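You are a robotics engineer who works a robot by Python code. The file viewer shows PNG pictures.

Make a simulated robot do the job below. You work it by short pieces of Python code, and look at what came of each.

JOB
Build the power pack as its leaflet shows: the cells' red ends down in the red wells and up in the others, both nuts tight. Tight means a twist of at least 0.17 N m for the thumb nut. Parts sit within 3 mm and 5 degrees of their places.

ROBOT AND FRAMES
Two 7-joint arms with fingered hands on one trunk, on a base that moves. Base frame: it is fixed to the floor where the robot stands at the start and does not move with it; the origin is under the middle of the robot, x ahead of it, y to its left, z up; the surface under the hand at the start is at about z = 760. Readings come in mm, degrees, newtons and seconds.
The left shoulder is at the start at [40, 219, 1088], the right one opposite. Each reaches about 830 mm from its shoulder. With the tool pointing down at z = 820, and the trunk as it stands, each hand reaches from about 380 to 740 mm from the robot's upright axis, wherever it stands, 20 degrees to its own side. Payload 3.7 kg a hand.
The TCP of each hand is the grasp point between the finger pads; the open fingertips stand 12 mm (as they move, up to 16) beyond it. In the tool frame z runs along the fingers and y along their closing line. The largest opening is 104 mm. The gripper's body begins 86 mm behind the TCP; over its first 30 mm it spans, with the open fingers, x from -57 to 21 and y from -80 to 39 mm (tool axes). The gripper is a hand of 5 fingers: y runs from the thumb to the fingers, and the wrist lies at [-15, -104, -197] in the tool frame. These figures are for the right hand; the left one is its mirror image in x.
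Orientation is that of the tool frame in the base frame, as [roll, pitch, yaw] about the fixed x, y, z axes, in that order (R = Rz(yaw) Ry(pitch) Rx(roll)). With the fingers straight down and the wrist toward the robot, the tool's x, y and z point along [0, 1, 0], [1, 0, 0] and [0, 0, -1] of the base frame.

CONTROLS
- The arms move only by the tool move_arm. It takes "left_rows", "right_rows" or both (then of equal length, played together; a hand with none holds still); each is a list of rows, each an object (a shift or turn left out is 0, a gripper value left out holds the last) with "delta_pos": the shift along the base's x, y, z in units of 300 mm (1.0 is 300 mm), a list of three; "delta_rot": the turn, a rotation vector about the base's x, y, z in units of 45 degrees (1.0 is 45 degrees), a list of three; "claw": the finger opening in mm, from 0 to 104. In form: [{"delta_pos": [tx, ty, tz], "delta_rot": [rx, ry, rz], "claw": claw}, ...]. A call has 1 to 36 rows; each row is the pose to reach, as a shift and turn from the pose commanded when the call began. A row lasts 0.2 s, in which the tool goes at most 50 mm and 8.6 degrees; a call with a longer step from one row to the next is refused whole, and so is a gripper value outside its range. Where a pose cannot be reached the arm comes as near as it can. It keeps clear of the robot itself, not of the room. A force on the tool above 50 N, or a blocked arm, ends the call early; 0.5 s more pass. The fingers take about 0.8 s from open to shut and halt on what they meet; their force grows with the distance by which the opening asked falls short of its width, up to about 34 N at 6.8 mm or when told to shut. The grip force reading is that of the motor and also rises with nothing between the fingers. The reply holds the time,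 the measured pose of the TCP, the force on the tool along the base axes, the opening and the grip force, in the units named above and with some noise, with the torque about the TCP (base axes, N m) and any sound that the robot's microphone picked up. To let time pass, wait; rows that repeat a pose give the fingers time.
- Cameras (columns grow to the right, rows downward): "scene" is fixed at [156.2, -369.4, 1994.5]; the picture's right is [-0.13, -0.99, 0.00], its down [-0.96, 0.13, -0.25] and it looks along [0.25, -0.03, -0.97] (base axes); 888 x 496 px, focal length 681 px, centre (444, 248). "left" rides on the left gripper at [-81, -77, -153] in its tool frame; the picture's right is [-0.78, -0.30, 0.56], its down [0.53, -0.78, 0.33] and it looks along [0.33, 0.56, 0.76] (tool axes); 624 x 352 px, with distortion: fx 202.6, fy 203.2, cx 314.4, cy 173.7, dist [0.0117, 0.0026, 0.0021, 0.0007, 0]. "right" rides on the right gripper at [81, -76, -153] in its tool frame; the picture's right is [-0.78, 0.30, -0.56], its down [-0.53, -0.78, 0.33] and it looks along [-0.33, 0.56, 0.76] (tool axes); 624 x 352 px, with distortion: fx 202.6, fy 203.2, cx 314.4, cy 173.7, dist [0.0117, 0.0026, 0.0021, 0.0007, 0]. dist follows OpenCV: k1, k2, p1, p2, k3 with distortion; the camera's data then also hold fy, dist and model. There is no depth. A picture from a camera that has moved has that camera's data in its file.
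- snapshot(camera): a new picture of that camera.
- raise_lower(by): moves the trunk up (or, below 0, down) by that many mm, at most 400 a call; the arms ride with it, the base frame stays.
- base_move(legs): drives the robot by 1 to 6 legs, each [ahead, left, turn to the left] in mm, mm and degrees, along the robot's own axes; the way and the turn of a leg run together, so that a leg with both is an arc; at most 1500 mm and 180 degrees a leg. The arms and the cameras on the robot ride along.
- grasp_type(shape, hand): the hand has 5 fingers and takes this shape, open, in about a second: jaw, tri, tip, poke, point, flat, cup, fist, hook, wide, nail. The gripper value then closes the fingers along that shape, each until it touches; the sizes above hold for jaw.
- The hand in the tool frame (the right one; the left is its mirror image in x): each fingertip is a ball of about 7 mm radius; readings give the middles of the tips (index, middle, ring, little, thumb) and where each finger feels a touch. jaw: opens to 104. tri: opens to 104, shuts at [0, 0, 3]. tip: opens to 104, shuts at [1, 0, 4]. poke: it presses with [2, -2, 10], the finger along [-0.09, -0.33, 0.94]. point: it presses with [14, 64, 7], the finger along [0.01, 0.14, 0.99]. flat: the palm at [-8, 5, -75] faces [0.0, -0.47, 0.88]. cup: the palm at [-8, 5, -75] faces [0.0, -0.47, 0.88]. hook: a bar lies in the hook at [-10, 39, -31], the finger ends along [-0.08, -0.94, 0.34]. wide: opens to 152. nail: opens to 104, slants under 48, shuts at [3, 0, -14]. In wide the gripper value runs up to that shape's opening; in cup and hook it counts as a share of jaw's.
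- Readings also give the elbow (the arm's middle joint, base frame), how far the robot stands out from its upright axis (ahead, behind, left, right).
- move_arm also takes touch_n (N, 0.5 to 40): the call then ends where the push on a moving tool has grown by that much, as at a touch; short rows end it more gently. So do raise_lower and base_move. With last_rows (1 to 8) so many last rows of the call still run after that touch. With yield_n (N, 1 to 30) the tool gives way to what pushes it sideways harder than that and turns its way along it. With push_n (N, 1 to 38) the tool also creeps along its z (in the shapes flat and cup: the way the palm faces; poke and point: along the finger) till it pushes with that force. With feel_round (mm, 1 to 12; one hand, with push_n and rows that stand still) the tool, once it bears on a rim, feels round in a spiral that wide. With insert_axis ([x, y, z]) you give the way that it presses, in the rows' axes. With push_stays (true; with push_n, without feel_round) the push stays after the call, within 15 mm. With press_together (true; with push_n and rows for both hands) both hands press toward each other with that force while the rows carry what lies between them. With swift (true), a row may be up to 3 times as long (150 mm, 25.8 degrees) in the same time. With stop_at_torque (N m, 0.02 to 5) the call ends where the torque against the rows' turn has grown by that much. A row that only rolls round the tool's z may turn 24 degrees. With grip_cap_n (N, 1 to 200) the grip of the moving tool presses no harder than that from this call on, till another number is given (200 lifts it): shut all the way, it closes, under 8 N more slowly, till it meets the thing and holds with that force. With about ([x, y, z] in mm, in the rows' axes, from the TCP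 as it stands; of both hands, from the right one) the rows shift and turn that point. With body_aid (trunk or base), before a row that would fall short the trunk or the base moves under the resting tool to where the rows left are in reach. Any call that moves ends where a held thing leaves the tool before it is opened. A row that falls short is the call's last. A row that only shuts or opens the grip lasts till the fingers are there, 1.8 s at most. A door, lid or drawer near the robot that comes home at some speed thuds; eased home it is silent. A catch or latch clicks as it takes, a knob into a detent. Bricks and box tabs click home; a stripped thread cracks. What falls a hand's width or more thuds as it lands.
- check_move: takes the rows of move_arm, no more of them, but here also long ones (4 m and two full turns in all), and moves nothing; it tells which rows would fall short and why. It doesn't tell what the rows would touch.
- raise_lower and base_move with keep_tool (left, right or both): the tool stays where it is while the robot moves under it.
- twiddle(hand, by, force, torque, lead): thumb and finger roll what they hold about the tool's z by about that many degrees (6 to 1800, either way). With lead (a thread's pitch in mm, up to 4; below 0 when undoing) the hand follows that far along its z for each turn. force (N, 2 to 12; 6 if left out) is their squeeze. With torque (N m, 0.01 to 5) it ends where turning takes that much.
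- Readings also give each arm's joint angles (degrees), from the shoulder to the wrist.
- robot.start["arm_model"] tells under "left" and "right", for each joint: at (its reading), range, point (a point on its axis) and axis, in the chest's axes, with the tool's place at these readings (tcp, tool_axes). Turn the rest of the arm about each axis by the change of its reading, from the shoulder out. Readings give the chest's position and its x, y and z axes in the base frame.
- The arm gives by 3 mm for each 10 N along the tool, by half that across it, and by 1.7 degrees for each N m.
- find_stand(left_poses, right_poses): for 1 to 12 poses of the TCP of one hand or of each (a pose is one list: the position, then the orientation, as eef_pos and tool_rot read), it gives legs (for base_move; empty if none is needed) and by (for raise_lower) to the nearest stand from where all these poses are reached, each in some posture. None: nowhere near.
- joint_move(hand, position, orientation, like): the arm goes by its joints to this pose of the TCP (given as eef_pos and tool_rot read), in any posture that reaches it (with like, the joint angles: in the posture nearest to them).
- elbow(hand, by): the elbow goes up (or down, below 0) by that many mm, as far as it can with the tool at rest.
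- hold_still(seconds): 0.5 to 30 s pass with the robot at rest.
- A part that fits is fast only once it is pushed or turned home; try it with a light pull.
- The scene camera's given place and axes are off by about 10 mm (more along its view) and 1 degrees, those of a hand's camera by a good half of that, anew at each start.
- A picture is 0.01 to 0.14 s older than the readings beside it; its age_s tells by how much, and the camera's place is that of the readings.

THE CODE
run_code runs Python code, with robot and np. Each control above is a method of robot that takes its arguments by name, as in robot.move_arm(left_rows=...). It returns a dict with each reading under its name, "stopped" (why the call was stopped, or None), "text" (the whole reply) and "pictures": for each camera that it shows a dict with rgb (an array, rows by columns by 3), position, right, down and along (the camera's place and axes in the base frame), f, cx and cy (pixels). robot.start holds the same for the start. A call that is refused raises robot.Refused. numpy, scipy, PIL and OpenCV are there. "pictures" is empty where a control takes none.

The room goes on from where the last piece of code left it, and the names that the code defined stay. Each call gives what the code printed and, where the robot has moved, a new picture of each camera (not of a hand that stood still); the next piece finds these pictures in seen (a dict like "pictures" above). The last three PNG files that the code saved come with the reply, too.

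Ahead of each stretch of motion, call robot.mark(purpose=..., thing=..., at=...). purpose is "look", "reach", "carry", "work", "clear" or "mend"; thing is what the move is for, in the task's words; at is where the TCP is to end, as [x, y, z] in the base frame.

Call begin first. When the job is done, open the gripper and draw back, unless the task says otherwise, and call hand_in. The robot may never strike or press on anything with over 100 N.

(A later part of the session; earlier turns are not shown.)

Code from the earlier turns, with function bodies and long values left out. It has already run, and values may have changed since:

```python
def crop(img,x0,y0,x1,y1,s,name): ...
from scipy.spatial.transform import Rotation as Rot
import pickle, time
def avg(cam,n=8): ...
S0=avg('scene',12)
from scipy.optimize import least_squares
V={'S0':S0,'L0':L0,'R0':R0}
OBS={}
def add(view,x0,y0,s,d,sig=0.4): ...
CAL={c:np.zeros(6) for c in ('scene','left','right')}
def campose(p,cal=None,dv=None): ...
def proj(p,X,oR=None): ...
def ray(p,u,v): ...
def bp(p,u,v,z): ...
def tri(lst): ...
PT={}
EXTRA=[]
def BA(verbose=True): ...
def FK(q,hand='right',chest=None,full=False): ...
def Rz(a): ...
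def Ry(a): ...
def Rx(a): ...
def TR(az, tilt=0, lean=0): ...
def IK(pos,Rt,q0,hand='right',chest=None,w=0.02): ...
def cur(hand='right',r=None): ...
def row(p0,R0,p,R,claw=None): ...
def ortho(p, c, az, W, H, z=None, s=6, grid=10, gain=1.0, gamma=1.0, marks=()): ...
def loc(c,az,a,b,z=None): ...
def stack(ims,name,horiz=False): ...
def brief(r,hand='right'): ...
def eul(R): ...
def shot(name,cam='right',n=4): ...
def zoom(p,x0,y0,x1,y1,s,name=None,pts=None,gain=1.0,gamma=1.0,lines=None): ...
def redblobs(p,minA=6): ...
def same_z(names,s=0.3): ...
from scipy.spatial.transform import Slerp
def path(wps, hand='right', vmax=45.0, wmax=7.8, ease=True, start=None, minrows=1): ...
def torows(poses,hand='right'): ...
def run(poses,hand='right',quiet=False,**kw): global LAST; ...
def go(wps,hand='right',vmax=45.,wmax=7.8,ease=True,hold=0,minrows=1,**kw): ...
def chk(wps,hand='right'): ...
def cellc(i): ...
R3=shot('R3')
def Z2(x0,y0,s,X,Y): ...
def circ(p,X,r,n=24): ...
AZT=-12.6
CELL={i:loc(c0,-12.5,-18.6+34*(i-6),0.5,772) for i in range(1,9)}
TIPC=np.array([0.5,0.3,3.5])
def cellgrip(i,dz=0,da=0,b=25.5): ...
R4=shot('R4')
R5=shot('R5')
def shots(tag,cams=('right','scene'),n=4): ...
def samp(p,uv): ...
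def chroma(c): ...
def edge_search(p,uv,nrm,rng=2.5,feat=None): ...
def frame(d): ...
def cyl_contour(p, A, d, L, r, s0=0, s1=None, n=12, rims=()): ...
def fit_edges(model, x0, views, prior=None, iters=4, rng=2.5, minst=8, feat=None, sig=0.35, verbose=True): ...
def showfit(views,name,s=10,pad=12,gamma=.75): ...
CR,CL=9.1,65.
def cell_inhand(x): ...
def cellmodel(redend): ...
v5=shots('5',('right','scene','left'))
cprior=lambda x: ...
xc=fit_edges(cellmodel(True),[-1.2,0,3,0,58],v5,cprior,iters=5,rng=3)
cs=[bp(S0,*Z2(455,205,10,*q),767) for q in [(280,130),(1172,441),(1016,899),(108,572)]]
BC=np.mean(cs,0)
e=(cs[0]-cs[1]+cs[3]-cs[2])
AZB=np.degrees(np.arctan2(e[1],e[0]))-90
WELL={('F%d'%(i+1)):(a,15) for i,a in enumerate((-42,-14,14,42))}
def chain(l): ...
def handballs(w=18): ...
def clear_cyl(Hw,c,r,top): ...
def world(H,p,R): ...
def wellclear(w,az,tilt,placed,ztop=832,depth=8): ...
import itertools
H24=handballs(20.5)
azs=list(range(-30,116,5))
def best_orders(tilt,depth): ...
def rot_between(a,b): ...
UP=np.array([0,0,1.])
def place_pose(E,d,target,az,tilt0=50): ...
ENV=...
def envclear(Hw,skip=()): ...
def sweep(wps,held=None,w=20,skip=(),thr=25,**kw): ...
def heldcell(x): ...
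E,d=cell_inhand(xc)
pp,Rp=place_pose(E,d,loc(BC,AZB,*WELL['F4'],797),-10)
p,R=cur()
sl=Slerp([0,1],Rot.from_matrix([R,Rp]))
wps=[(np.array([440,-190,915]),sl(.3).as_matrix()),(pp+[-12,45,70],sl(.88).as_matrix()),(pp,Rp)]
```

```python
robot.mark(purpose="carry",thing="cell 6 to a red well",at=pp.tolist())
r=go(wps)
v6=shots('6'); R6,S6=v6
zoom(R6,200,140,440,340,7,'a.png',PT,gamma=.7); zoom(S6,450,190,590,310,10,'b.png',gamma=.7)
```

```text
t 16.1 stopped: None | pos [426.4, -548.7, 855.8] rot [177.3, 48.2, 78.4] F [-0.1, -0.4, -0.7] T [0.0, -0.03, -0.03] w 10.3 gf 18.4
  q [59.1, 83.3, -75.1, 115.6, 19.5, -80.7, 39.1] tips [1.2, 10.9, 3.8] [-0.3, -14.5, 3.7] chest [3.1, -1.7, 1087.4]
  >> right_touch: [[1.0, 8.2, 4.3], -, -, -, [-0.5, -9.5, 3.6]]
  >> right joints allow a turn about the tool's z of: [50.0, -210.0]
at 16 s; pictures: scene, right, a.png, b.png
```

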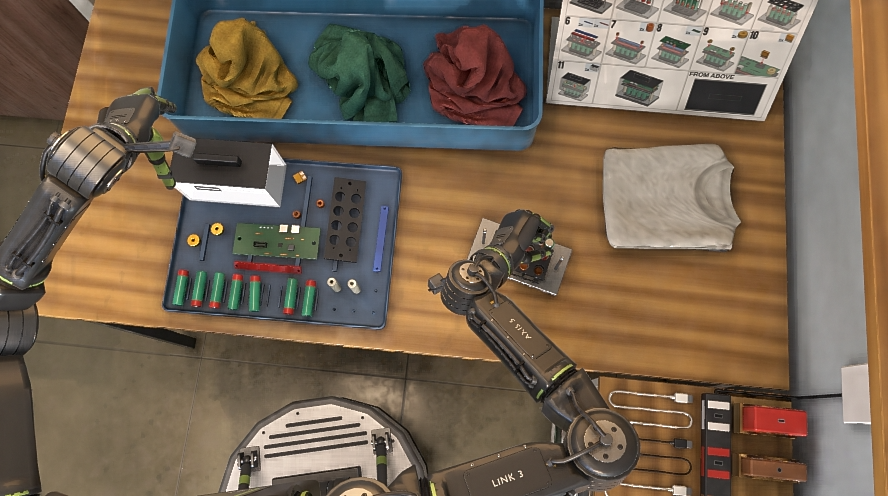

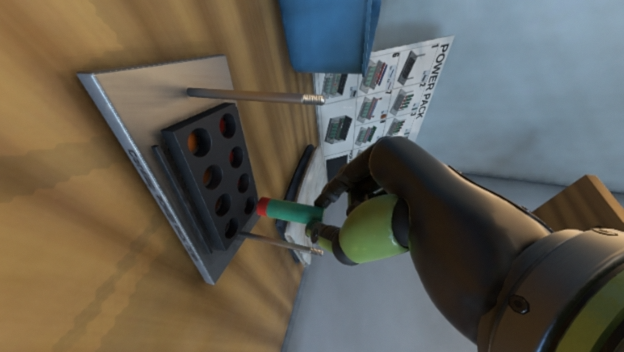

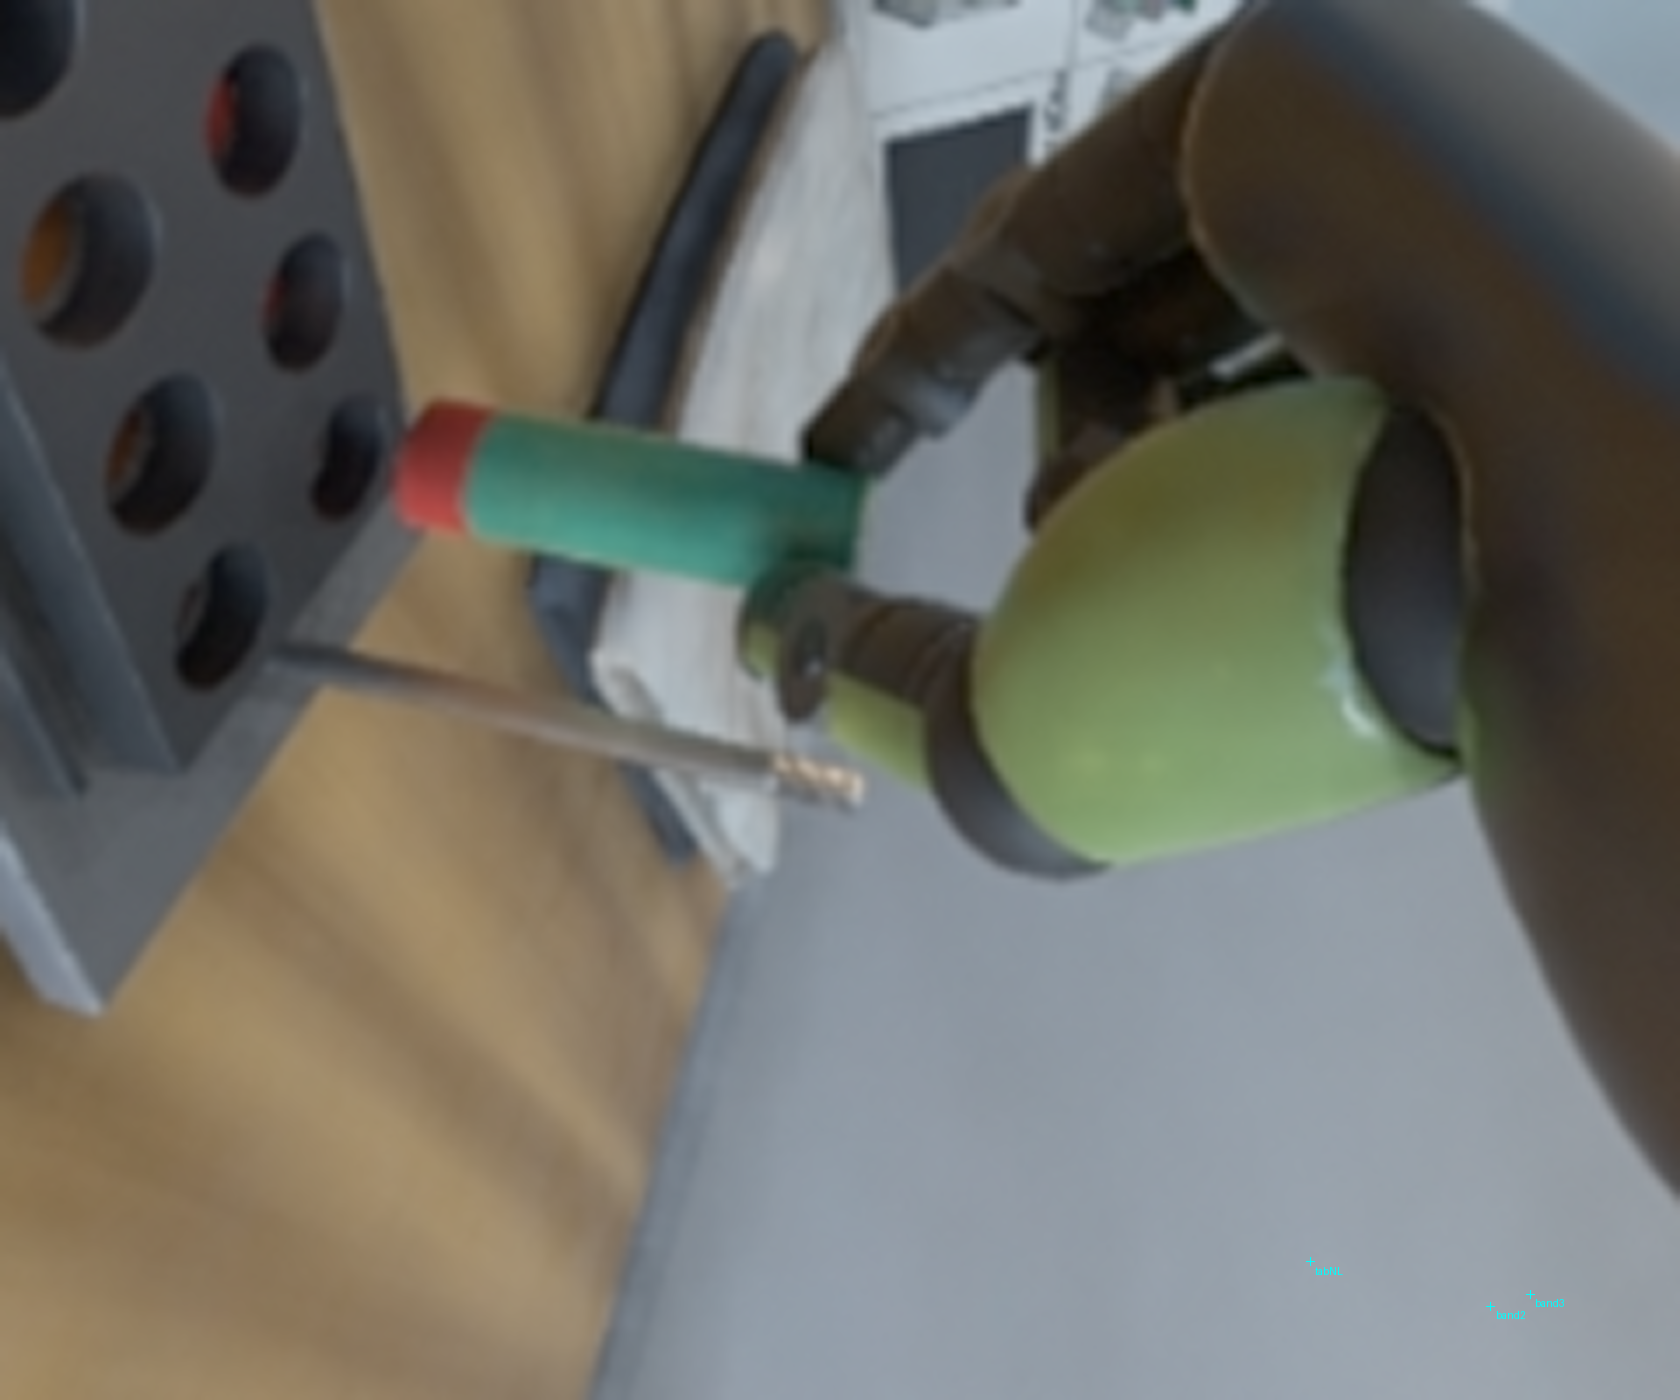

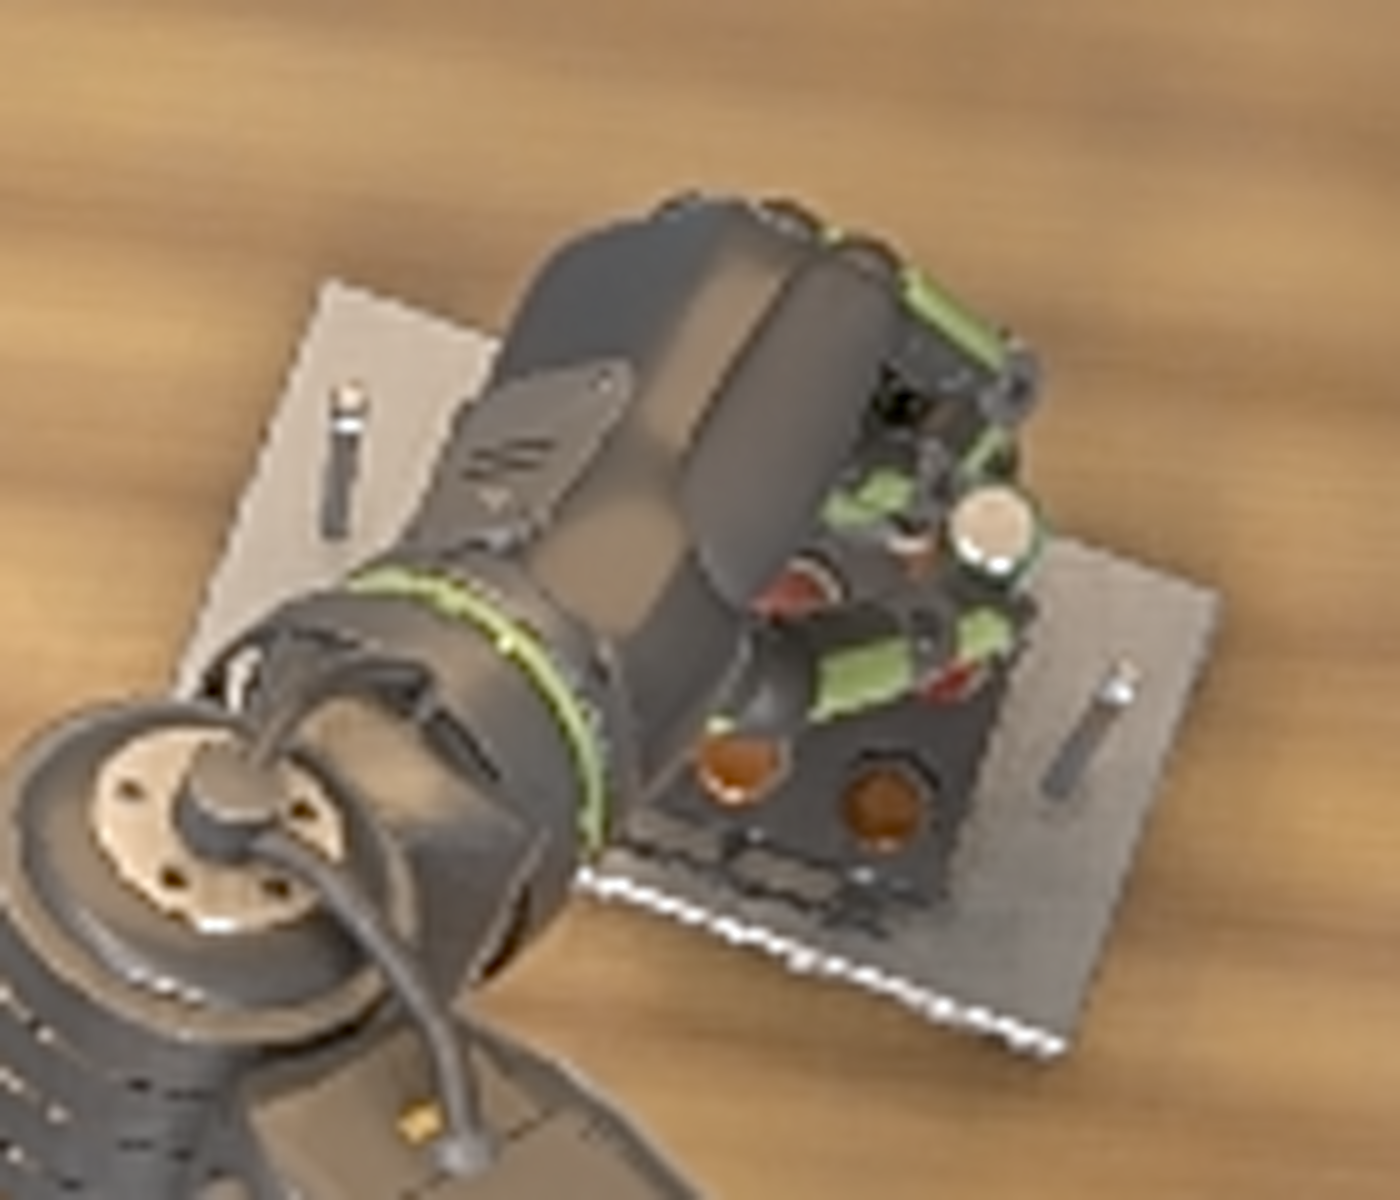

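```python
zoom(R6,65,45,335,175,7,'a.png',gamma=.6); zoom(R6,135,150,335,295,8,'b.png',gamma=.6)
im=zoom(R6,310,25,465,170,9,gamma=.9).rotate(90,expand=True); im.save('c.png')
```

```text
at 16 s; pictures: a.png, b.png, c.png
```

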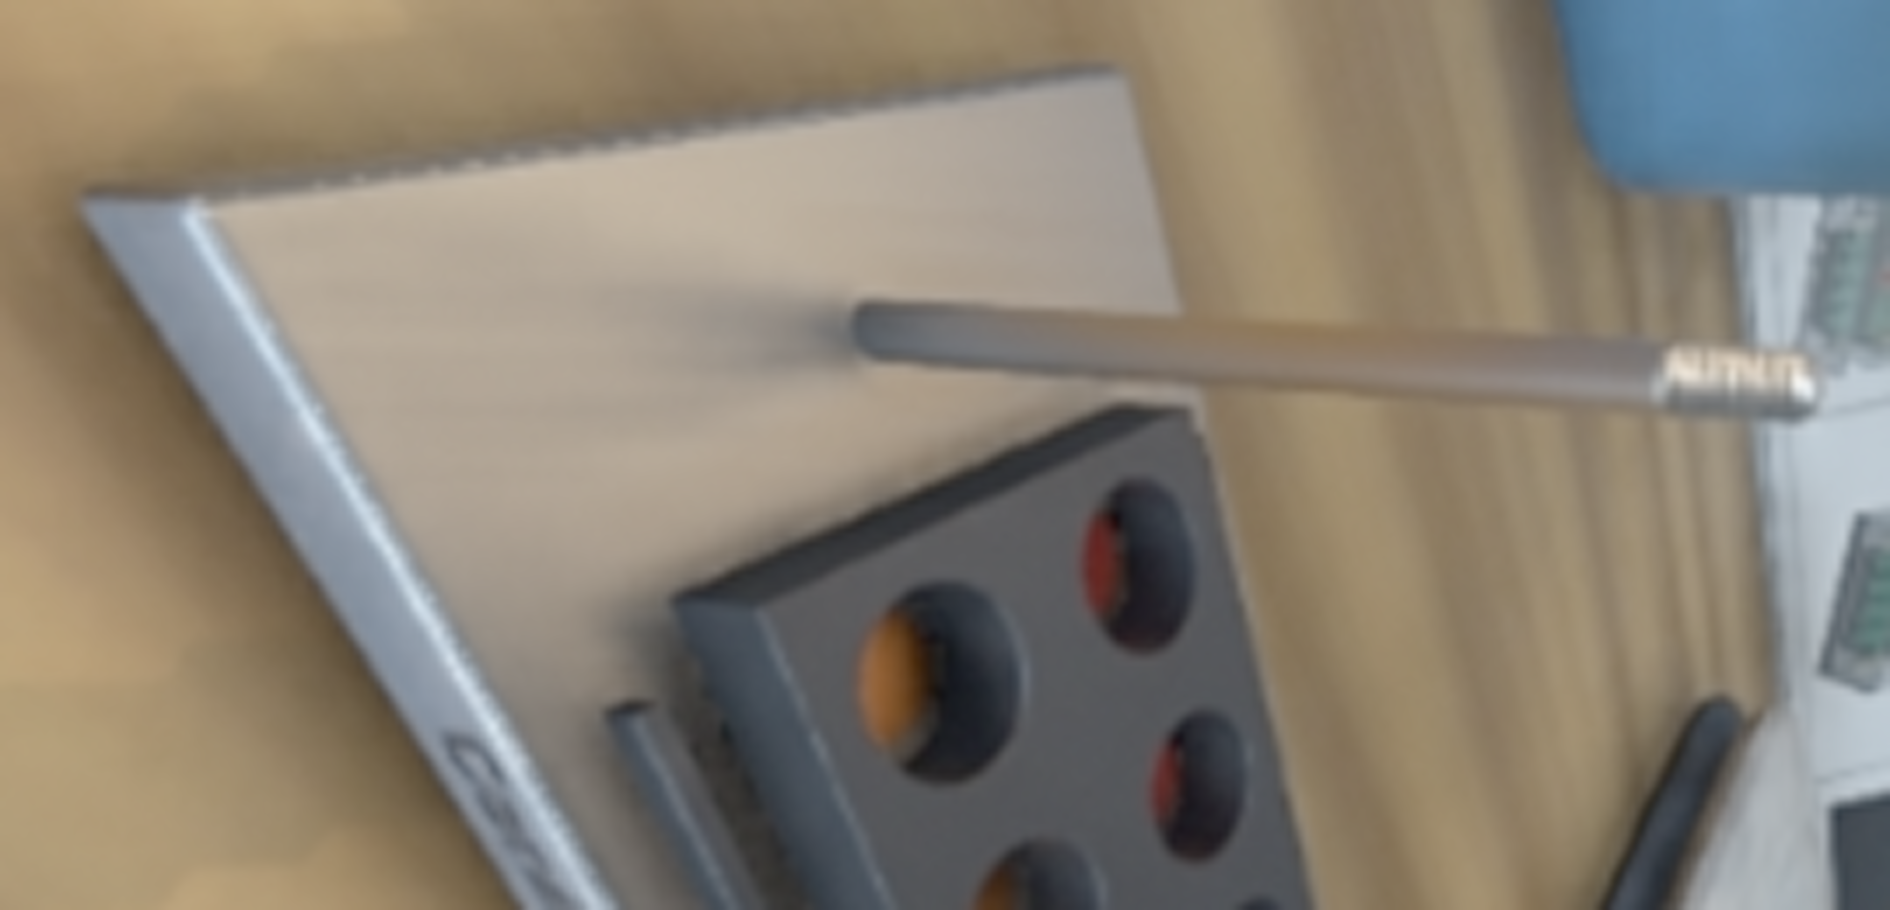

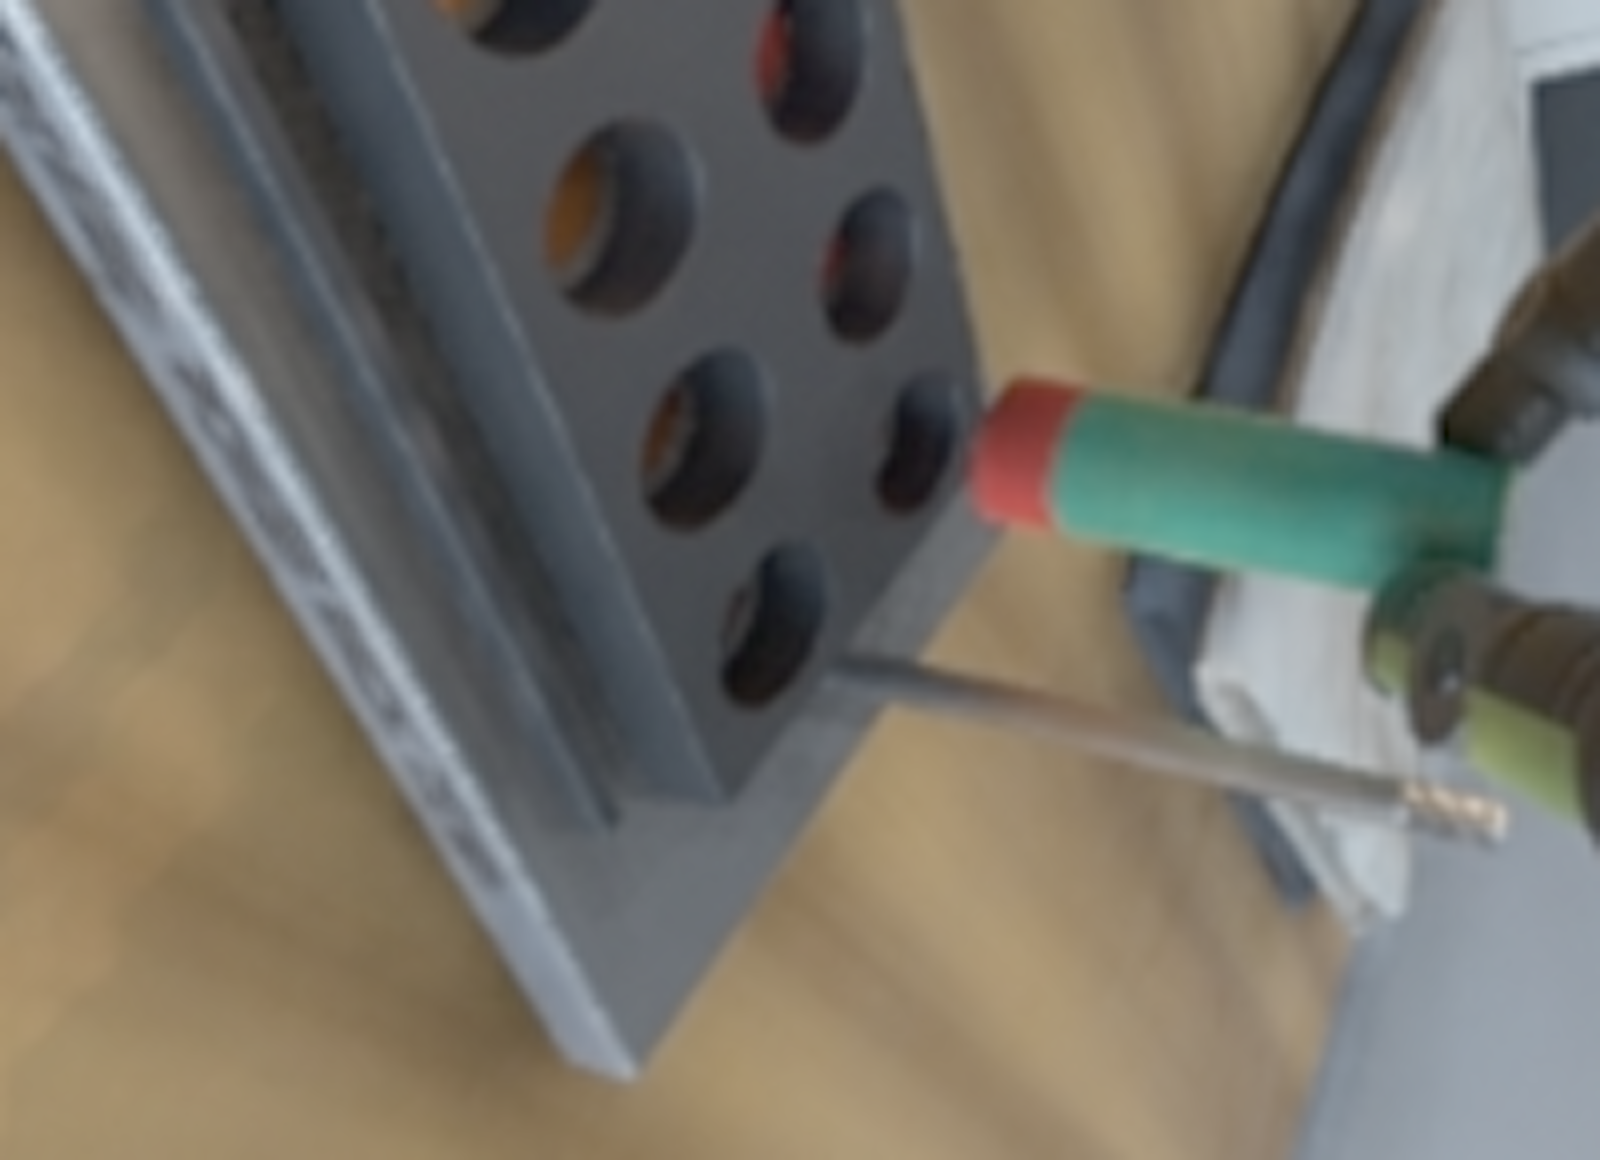

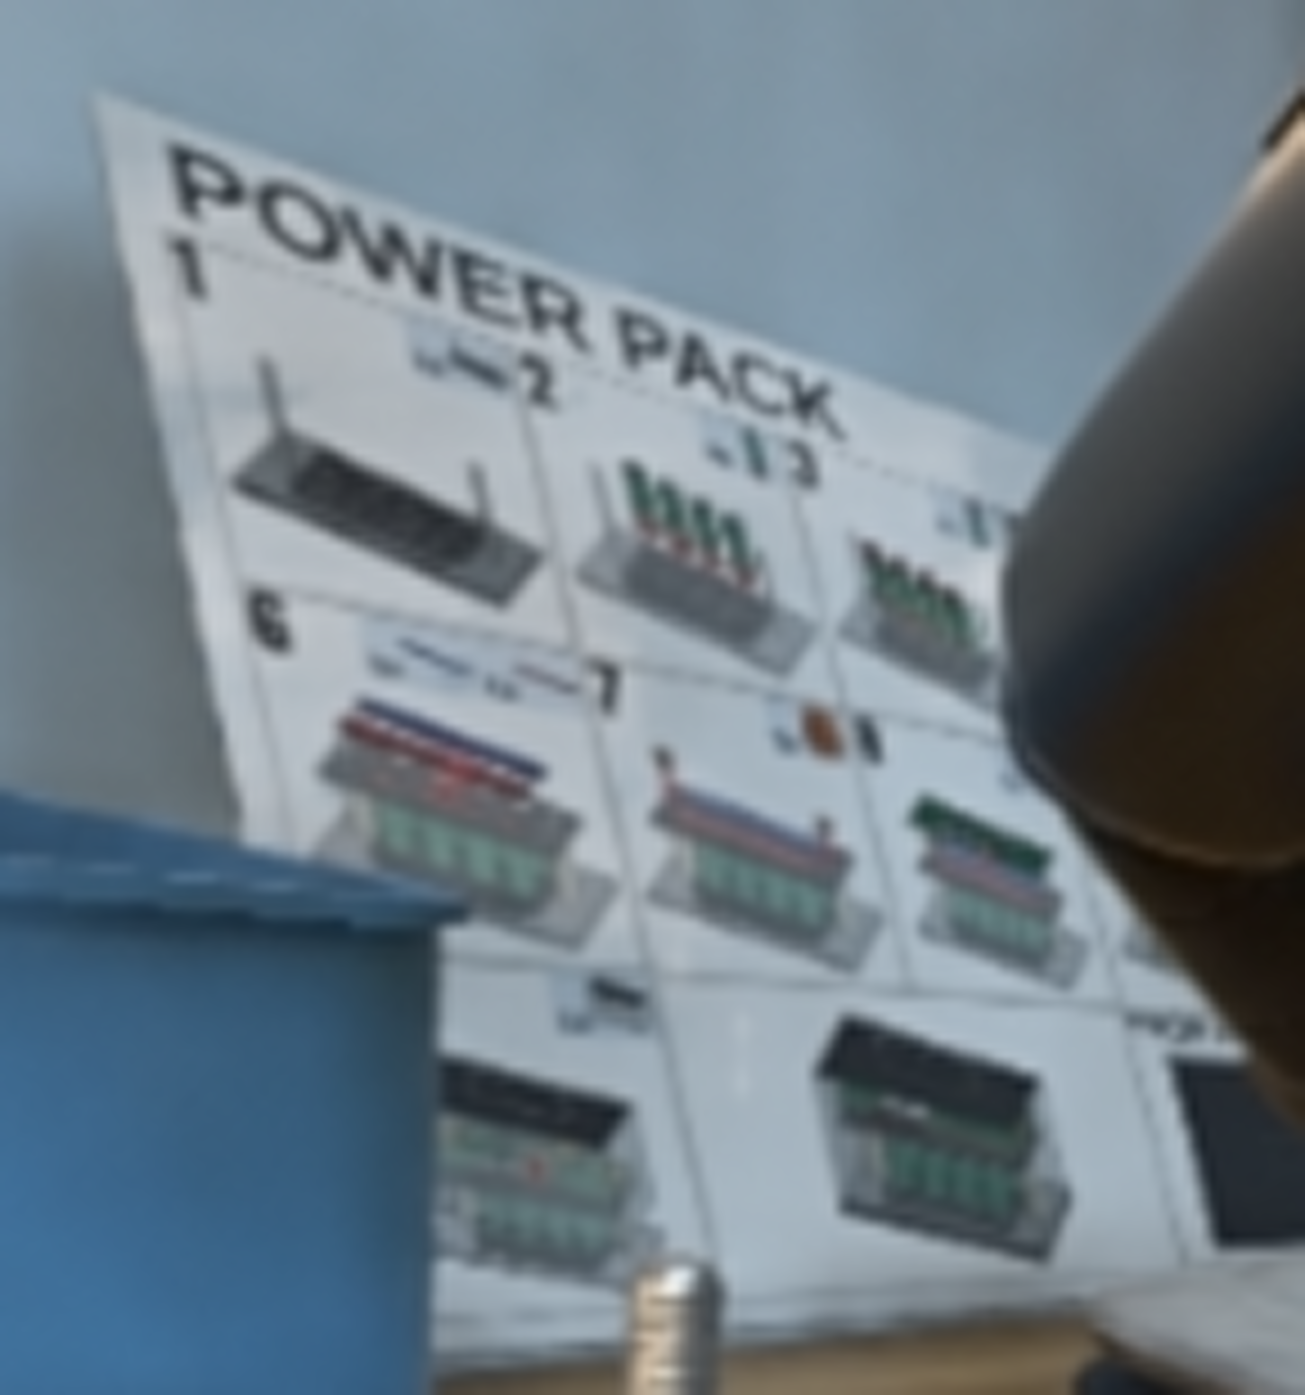

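```python
add('R6',65,45,7,dict(bsNL=(193,202),bsNLb=(80,198),bsFL=(1124,70),studLb=(872,330),studL=(1817,390),hNL=(757,605),hNLb=(672,600),hFL=(1190,412),wN1=(943,682),wF1=(1139,565),wF2=(1200,785)),.45)
add('R6',135,150,8,dict(wN2=(624,217),wN3=(707,438),wN4=(775,624),wF3=(868,264),wF4=(920,440),hNR=(728,797),bsNR=(636,1078),bsNRb=(568,1062),studR=(1503,822)),.45)
add('S0',455,205,10,dict(bsFR=(1172,441),bsNR=(1016,897),studR=(1074,522),studRb=(1002,640),hFL=(412,249),hFR=(990,455)),.5)
# well-bottom discs in the scene picture, by colour centroid
f=S0['f32']
for w,(a,b) in WELL.items():
    u,v=proj(S0,loc(BC,AZB,a,b,768))[0]; u0,v0=int(u)-7,int(v)-7; c=f[v0:v0+15,u0:u0+15]
    m=np.clip((c[...,0]-c[...,2])/(c.sum(2)+10)-.15,0,.1); yy,xx=np.mgrid[v0:v0+15,u0:u0+15]
    OBS[('S0','d'+w)]=((m*xx).sum()/m.sum(),(m*yy).sum()/m.sum(),.35)
PAR=dict(bx=433.,by=-507.,baz=-28.,zt=760.,th=8.,hh=10.,L=88.,W=45.,pa=28.,pb=30.,sa=71.,sh=90.,hL=56.,hW=30.); PSD={k:20. for k in PAR}; PSD['zt']=3.; PPR=dict(PAR)
def basepts(P):
    c=np.array([P['bx'],P['by'],0]); az=P['baz']; z1=P['zt']+P['th']; z2=z1+P['hh']; o={}
    for n,(sa,sb) in dict(NL=(-1,-1),NR=(1,-1),FL=(-1,1),FR=(1,1)).items():
        o['bs'+n]=loc(c,az,sa*P['L'],sb*P['W'],z1); o['bs'+n+'b']=loc(c,az,sa*P['L'],sb*P['W'],P['zt'])
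        o['h'+n]=loc(c,az,sa*P['hL'],sb*P['hW'],z2); o['h'+n+'b']=loc(c,az,sa*P['hL'],sb*P['hW'],z1)
    for n,s in (('L',-1),('R',1)): o['stud'+n]=loc(c,az,s*P['sa'],0,z1+P['sh']); o['stud'+n+'b']=loc(c,az,s*P['sa'],0,z1)
    for w,(a,b) in WELL.items(): o['w'+w]=loc(c,az,a/28*P['pa'],b/30*P['pb'],z2); o['d'+w]=loc(c,az,a/28*P['pa'],b/30*P['pb'],z1+.5)
    return o
def BA(verbose=False):
    mp=basepts(PAR); cnt={}
    for (v,n) in OBS: cnt.setdefault(n,[]).append(v)
    names=[n for n in cnt if len(cnt[n])>1 and n not in mp]; mn=[n for n in cnt if n in mp]; alln=names+mn
    vs=sorted({v for n in alln for v in cnt[n]}); hv=[v for v in vs if V[v]['cam']!='scene']; cams=['scene','left','right']; pk=list(PAR)
    x0=np.r_[np.concatenate([CAL[c] for c in cams]),np.zeros(6*len(hv)),[PAR[k] for k in pk],np.concatenate([PT[n] if n in PT else tri([(V[v],*OBS[(v,n)][:2]) for v in cnt[n]]) for n in names])]
    o1=18+6*len(hv); off=o1+len(pk); idx={n:i for i,n in enumerate(alln)}
    per={v:[n for n in alln if (v,n) in OBS] for v in vs}
    uv={v:np.array([OBS[(v,n)] for n in per[v]]) for v in vs}; ii={v:[idx[n] for n in per[v]] for v in vs}
    pri=np.r_[[8,8,12,.8,.8,.8],[4,4,4,.45,.45,.45]*2,[.3,.3,.3,.1,.1,.1]*len(hv),[PSD[k] for k in pk]]; mu=np.r_[np.zeros(o1),[PPR[k] for k in pk]]
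    def f(x,det=False):
        m=basepts(dict(zip(pk,x[o1:off]))); X=np.vstack([x[off:].reshape(-1,3)]+[m[n] for n in mn]); r=[(x[:off]-mu)/pri]; D={}
        for v in vs:
            p=V[v]; ci=cams.index(p['cam']); dv=x[18+6*hv.index(v):][:6] if v in hv else np.zeros(6)
            e=proj(p,X[ii[v]],campose(p,x[6*ci:6*ci+6],dv))-uv[v][:,:2]; D[v]=e
            e=(e/uv[v][:,2:]).ravel(); r.append(np.sign(e)*np.sqrt(2*4*(np.sqrt(1+e*e/4)-1)))
        Pd={n:X[i] for n,i in idx.items()}
        for g in EXTRA: r.append(np.atleast_1d(g(Pd)))
        return D if det else np.concatenate(r)
    s=least_squares(f,x0,method='lm',max_nfev=15*len(x0)); x=s.x
    sd=np.sqrt(np.diag(np.linalg.inv(s.jac.T@s.jac)))
    for i,c in enumerate(cams): CAL[c]=x[6*i:6*i+6]; print(c,CAL[c],'+-',sd[6*i:6*i+6])
    for i,v in enumerate(hv): V[v]['dv']=x[18+6*i:24+6*i]; print(' dv',v,V[v]['dv'])
    PAR.update(zip(pk,x[o1:off])); print({k:'%.2f+-%.2f'%(PAR[k],sd[o1+i]) for i,k in enumerate(pk)}); PT.update(basepts(PAR))
    for i,n in enumerate(names):
        PT[n]=x[off+3*i:off+3*i+3]
        if verbose: print(n,PT[n],'+-',sd[off+3*i:off+3*i+3],len(cnt[n]))
    for v,e in f(x,True).items():
        m=np.linalg.norm(e,axis=1); print(v,'rms %.2f'%np.sqrt((m**2).mean()),[(per[v][i],e[i].round(1).tolist()) for i in np.where(m>1)[0]])
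EXTRA.pop()
# the index tip, seen from the scene, ties the scene camera to the arm
add('R4',260,160,10,dict(redR=(700,1137)),.5); add('R4',0,0,1,dict(pcbR=(397.5,331.5),nutA=(399,119.5),cvTNL=(528,39)),.7)
t0=time.time(); BA(True); print(time.time()-t0)
```

```text
scene [-11.43   5.35   3.88  -0.13  -1.15   0.36] +- [4.3  4.59 3.12 0.2  0.2  0.12]
left [ 0.44 -4.5  -2.39  0.27 -0.18 -0.11] +- [2.23 1.89 1.51 0.24 0.25 0.17]
right [-2.77 -3.84 -1.56 -0.06  0.21  0.56] +- [1.12 1.61 0.74 0.12 0.14 0.1 ]
 dv L0 [ 0.01 -0.02  0.02 -0.   -0.02 -0.  ]
 dv R0 [ 0.08 -0.06  0.05 -0.03 -0.05 -0.01]
 dv R2 [-0.28 -0.18  0.14 -0.05  0.13  0.01]
 dv R3 [ 0.12  0.35 -0.11  0.11 -0.05  0.01]
 dv R4 [ 0.13 -0.17 -0.07 -0.1  -0.03  0.01]
 dv R6 [-0.06  0.06 -0.07 -0.   -0.03  0.  ]
{'bx': '432.36+-1.40', 'by': '-507.59+-1.46', 'baz': '-28.37+-0.16', 'zt': '763.45+-1.05', 'th': '9.30+-0.33', 'hh': '9.56+-0.24', 'L': '86.91+-0.45', 'W': '45.35+-0.28', 'pa': '28.01+-0.16', 'pb': '30.36+-0.30', 'sa': '69.60+-0.37', 'sh': '90.45+-0.59', 'hL': '55.15+-0.32', 'hW': '29.14+-0.25'}
nutA [545.47  86.53 777.  ] +- [1.29 1.77 2.21] 5
nutB [561.04  41.4  776.98] +- [1.33 1.66 2.22] 3
ringA [ 568.69 -108.32  778.27] +- [1.33 1.49 2.31] 3
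ringB [ 583.16 -154.51  778.28] +- [1.37 1.5  2.31] 3
pcbL [536.98   1.23 774.89] +- [1.27 1.61 2.65] 3
pcbR [ 508.38 -136.11  774.52] +- [1.13 1.32 2.17] 6
plF [ 613.21 -214.14  781.87] +- [1.52 1.58 2.52] 3
plN [ 476.59 -184.14  781.8 ] +- [1.08 1.28 2.28] 4
redL [485.95  10.29 772.83] +- [1.11 1.51 2.53] 3
redR [ 460.34 -103.49  774.27] +- [1.01 1.26 2.36] 4
bluF [ 558.01 -272.66  772.88] +- [1.38 1.55 2.43] 3
bluN [ 445.02 -246.27  771.77] +- [2.5  1.41 8.03] 2
tubeA [ 420.5  -169.47  822.16] +- [0.96 1.13 2.35] 4
tubeB [ 412.44 -204.13  822.15] +- [1.14 1.22 2.37] 2
cvTNR [590.3  -77.59 871.72] +- [1.31 1.44 1.86] 3
cvTFR [671.15 -95.62 871.71] +- [1.6  1.59 1.92] 3
cvBNR [590.31 -77.32 767.21] +- [1.35 1.51 2.55] 3
cvBNL [629.78  94.41 763.61] +- [1.76 2.2  3.07] 3
bump1 [ 405.09 -239.57  767.1 ] +- [1.13 1.28 2.25] 2
bump2 [ 381.31 -160.35  767.12] +- [0.92 1.12 2.24] 4
pcbNL [509.77  15.21 773.07] +- [1.18 1.58 2.6 ] 3
pcbNR [ 477.51 -139.14  773.33] +- [1.06 1.28 2.28] 5
pcbFL [566.22   2.   778.77] +- [1.41 1.69 2.76] 3
pcbFR [ 535.23 -150.78  774.87] +- [1.23 1.37 2.18] 5
plNL [ 474.73 -153.47  783.  ] +- [1.23 1.28 3.54] 4
plNR [ 462.46 -210.47  775.03] +- [1.1  1.33 2.36] 3
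plFL [ 627.71 -187.97  786.64] +- [1.57 1.59 2.56] 3
plFR [ 614.9  -244.07  776.54] +- [1.55 1.64 2.6 ] 3
cvTNL [627.94  90.15 871.75] +- [1.55 1.89 1.83] 4
bump3 [ 373.17 -195.49  767.09] +- [0.98 1.15 2.25] 2
cvTFL [710.05  71.64 871.71] +- [1.96 2.08 1.92] 2
tabNL [457.68 397.89 772.97] +- [ 2.05 21.61  9.5 ] 2
band1 [485.09 106.56 777.85] +- [1.22 1.81 2.19] 5
band2 [424.26  84.42 779.19] +- [1.25 1.88 2.28] 3
band3 [416.62  51.7  779.15] +- [1.1  1.63 2.31] 4
band4 [462.56   6.98 777.85] +- [1.1  1.51 2.22] 5
band5 [455.42 -25.91 777.82] +- [1.09 1.42 2.23] 4
band6 [394.32 -47.4  779.21] +- [1.02 1.34 2.31] 4
band7 [386.77 -79.98 779.22] +- [1.01 1.25 2.31] 4
band8 [ 432.72 -124.8   777.85] +- [1.05 1.27 2.22] 4
L0 rms 0.31 []
R0 rms 0.38 []
R2 rms 0.35 []
R3 rms 0.40 []
R4 rms 0.27 []
R6 rms 0.50 [('hNL', [0.9, 0.5]), ('bsNRb', [0.2, -1.0])]
S0 rms 0.31 []
5.455280780792236
at 16 s; pictures: none, as the robot has not moved
```

```python
def capmodel(x,p,r=7.3):
    E,d=cell_inhand(x); pt,Rt=p['rt']; C=pt+Rt@(E+CL*d); d,u,w=frame(Rt@d); t=np.linspace(0,2*np.pi,17)[:-1]
    e=np.outer(np.cos(t),u)+np.outer(np.sin(t),w); return C+r*e,np.tile(C,(16,1)),np.cross(d,e)
def cm(x,p):
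    if p['cam']=='scene' and p.get('cap'): return capmodel(x,p,x[5])
    E,d=cell_inhand(x); pt,Rt=p['rt']; E=pt+Rt@E; d=Rt@d
    o,_=campose(p); side=1 if (o-E)@d>0 else -1
    X,I,T=cyl_contour(p,E,d,CL,x[6],2,46,12,[(0,side,-1)] if side>0 else [(0,-1,-1)])
    return X,I,T
def cm(x,p):
    if p['cam']=='scene' and p.get('cap'): return capmodel(x,p,x[5])
    E,d=cell_inhand(x); pt,Rt=p['rt']; E=pt+Rt@E; d=Rt@d
    o,_=campose(p); side=1 if (o-E)@d>0 else -1   # the half of the end rim that makes the outline
    return cyl_contour(p,E,d,CL,x[6],2,46,12,[(0,side,-1)])
cprior=lambda x:(x-[-1.0,0,0,4,57.5,7.3,9.1])/[.8,1.5,4,6,3,1,.3]
S6['cap']=True
xa=fit_edges(cm,np.r_[xc,7.3,9.1],v5[:2],cprior,iters=4,rng=2)
xb=fit_edges(cm,np.r_[xc,7.3,9.1],[R6],cprior,iters=4,rng=2)
xb=fit_edges(cm,xb,v6,cprior,iters=4,rng=2); showfit(v6,'a.png',s=14)
def cellworld(x,rt=None):
    E,d=cell_inhand(x); pt,Rt=cur() if rt is None else rt; return pt+Rt@E,Rt@d
print(cellworld(xb),PT['wF4'])
def ring(c,r,n=40): return [np.array(c)+r*np.array([np.cos(t),np.sin(t),0]) for t in np.linspace(0,2*np.pi,n)]
zoom(R6,150,95,300,260,8,'b.png',gamma=.55,lines=[ring(PT['w'+w],10) for w in WELL])
```

```text
fit [-0.54 -2.04 -2.07  6.99 55.8   7.3   9.35] +- [0.39 0.98 0.77 1.9  0.43 1.   0.08] n [30, 30] rms 0.32
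fit [ 0.73 -2.36 -2.14  7.94 57.34  7.3   8.91] +- [0.51 1.15 1.23 2.75 1.27 1.   0.12] n [30] rms 0.29
fit [ 1.49 -0.16 -2.61  6.21 57.57  6.98  8.96] +- [0.3  0.44 0.7  1.83 0.91 0.16 0.11] n [30, 16] rms 0.28
(array([ 426.9 , -550.36,  795.6 ]), array([ 0.01, -0.01,  1.  ])) [ 425.75 -551.77  782.31]
at 16 s; pictures: a.png, b.png
```

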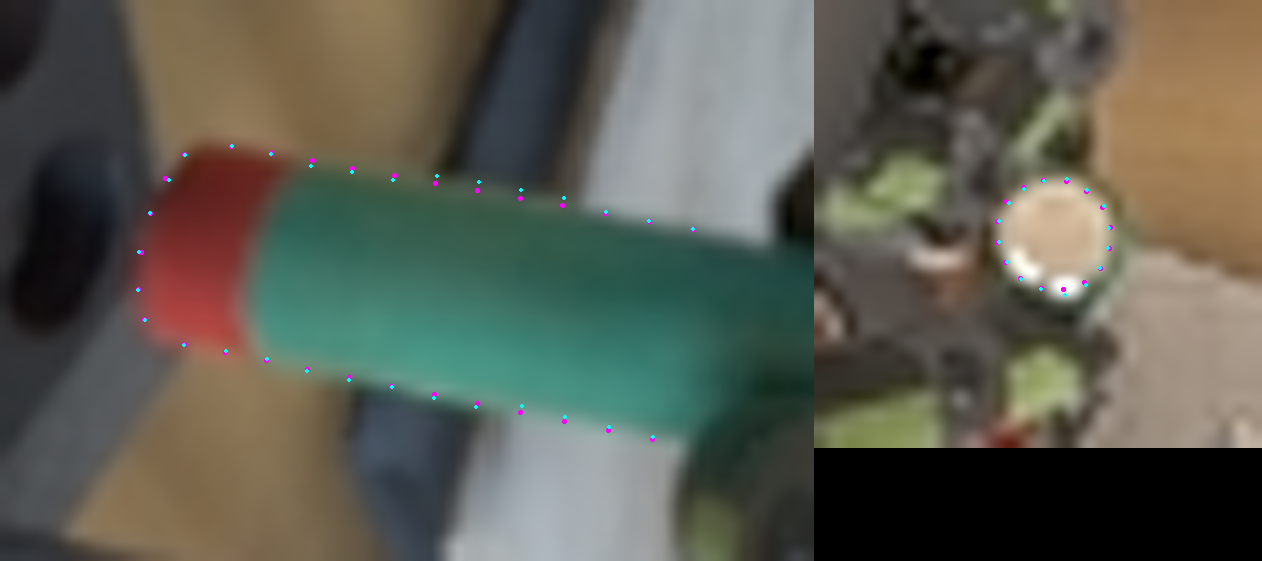

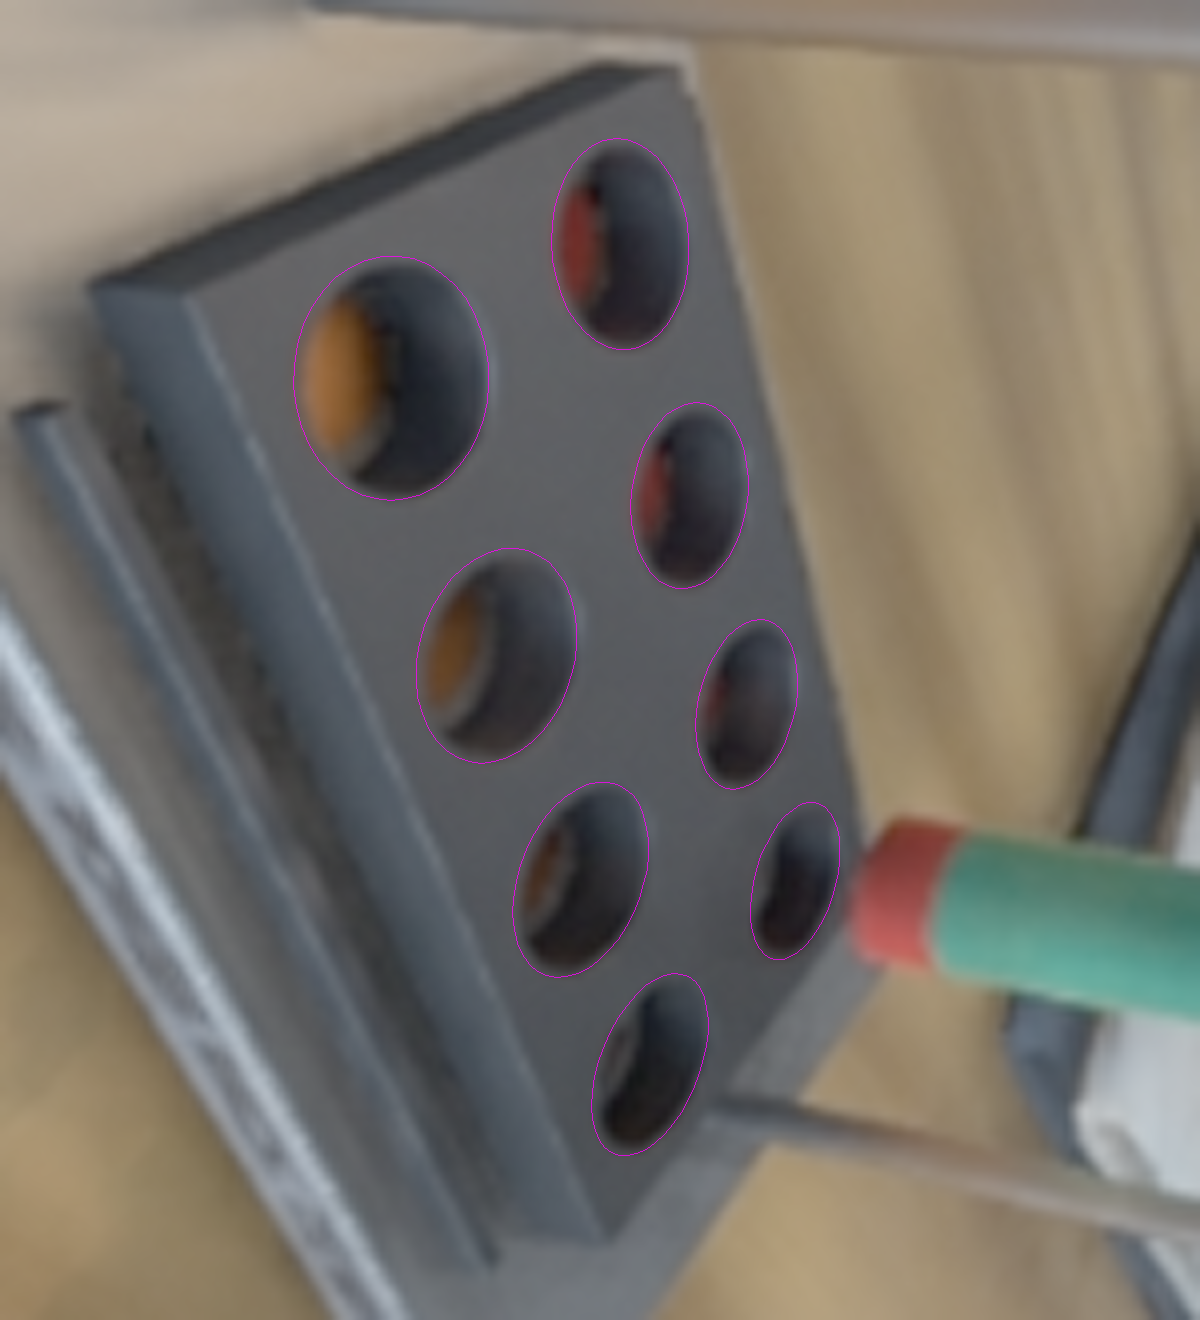

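```python
def rimpts(p,C,d,r,sg,span=50,n=6,side=None):
    o,_=campose(p); w=o-C; facing=(w@d)*sg>0; w=w-(w@d)*d; w/=np.linalg.norm(w); v=np.cross(d,w)
    if side is None: side=-1 if facing else 1
    t=np.radians(np.linspace(-span,span,n)); e=side*np.outer(np.cos(t),w)+np.outer(np.sin(t),v)
    return C+r*e,C-sg*20*d+r*e,np.cross(d,e)
def cat(*parts): return tuple(np.vstack([q[k] for q in parts]) for k in range(3))
def lying(x,p):   # x: a,b,z,az,L,r,band
    c=loc(CELL[8],AZT,x[0],x[1],x[2]); d=loc([0,0,0],x[3],0,1); A=c-d*x[4]/2
    return cat(cyl_contour(p,A,d,x[4],x[5],3,x[4]-14,12),rimpts(p,A,d,x[5],-1,side=1),rimpts(p,A+d*x[4],d,x[5],1,side=1),rimpts(p,A+d*(x[4]-x[6]),d,x[5],1,side=1))
x8=fit_edges(lying,[1,1,776,AZT,65,9.1,11],[R3,R4,R5],None,iters=6,rng=3); showfit([R3,R4,R5],'a.png')
```

```text
fit [  0.97   0.9  774.53 -12.85  64.47   8.99  10.97] +- [0.06 0.13 0.53 0.15 0.21 0.05 0.11] n [42, 42, 42] rms 0.32
at 16 s; pictures: a.png
```

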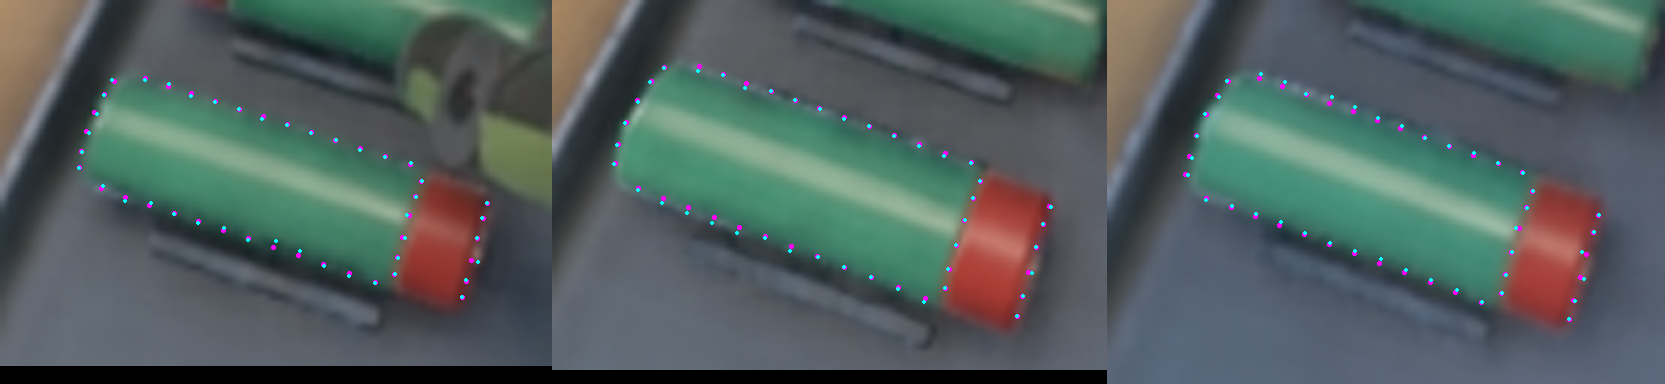

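```python
CL,CR=64.5,9.0
REDFREE=True
def cm(x,p):
    if p['cam']=='scene' and p.get('cap'): return capmodel(x,p,x[5])
    E,d=cell_inhand(x); pt,Rt=p['rt']; E=pt+Rt@E; d=Rt@d
    parts=[cyl_contour(p,E,d,CL,CR,2,46,12),rimpts(p,E,d,CR,-1,side=1)]
    parts.append(rimpts(p,E+d*(11 if REDFREE else CL-11),d,CR,1,side=1,span=50 if REDFREE else 25))
    if p['cam']=='right': parts.append(rimpts(p,E+d*CL,d,CR,1,side=1,span=25,n=4))
    return cat(*parts)
cprior=lambda x:(x-[0,0,0,5,57.5,7.0])/[1.2,1.5,4,6,3,1]
xa=fit_edges(cm,xb[:6],v5[:2],cprior,iters=4,rng=2)
xa=fit_edges(cm,xb[:6],v5[:1],cprior,iters=4,rng=2)
xb1=fit_edges(cm,xb[:6],[R6],cprior,iters=4,rng=2); print(cellworld(xb1))
xb=fit_edges(cm,xb[:6],v6,cprior,iters=4,rng=2); showfit(v6,'a.png',s=14)
print(cellworld(xb),PT['wF4'])
```

```text
fit [-1.05 -3.34 -1.28  8.72 56.51  7.  ] +- [0.34 0.78 0.43 0.76 0.14 1.  ] n [40, 36] rms 0.34
fit [ 0.13 -2.69 -2.28  8.28 56.67  7.  ] +- [0.58 1.16 0.55 0.85 0.28 1.  ] n [40] rms 0.37
fit [ 1.38 -1.15 -2.57  7.36 57.83  7.  ] +- [0.51 1.14 0.45 0.83 0.26 1.  ] n [40] rms 0.26
(array([ 426.8 , -550.52,  795.45]), array([0.01, 0.01, 1.  ]))
fit [ 1.75  0.05 -2.72  6.48 58.04  6.98] +- [0.16 0.21 0.26 0.38 0.13 0.16] n [40, 16] rms 0.24
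(array([ 426.97, -550.86,  795.11]), array([ 0.01, -0.01,  1.  ])) [ 425.75 -551.77  782.31]
at 16 s; pictures: a.png
```

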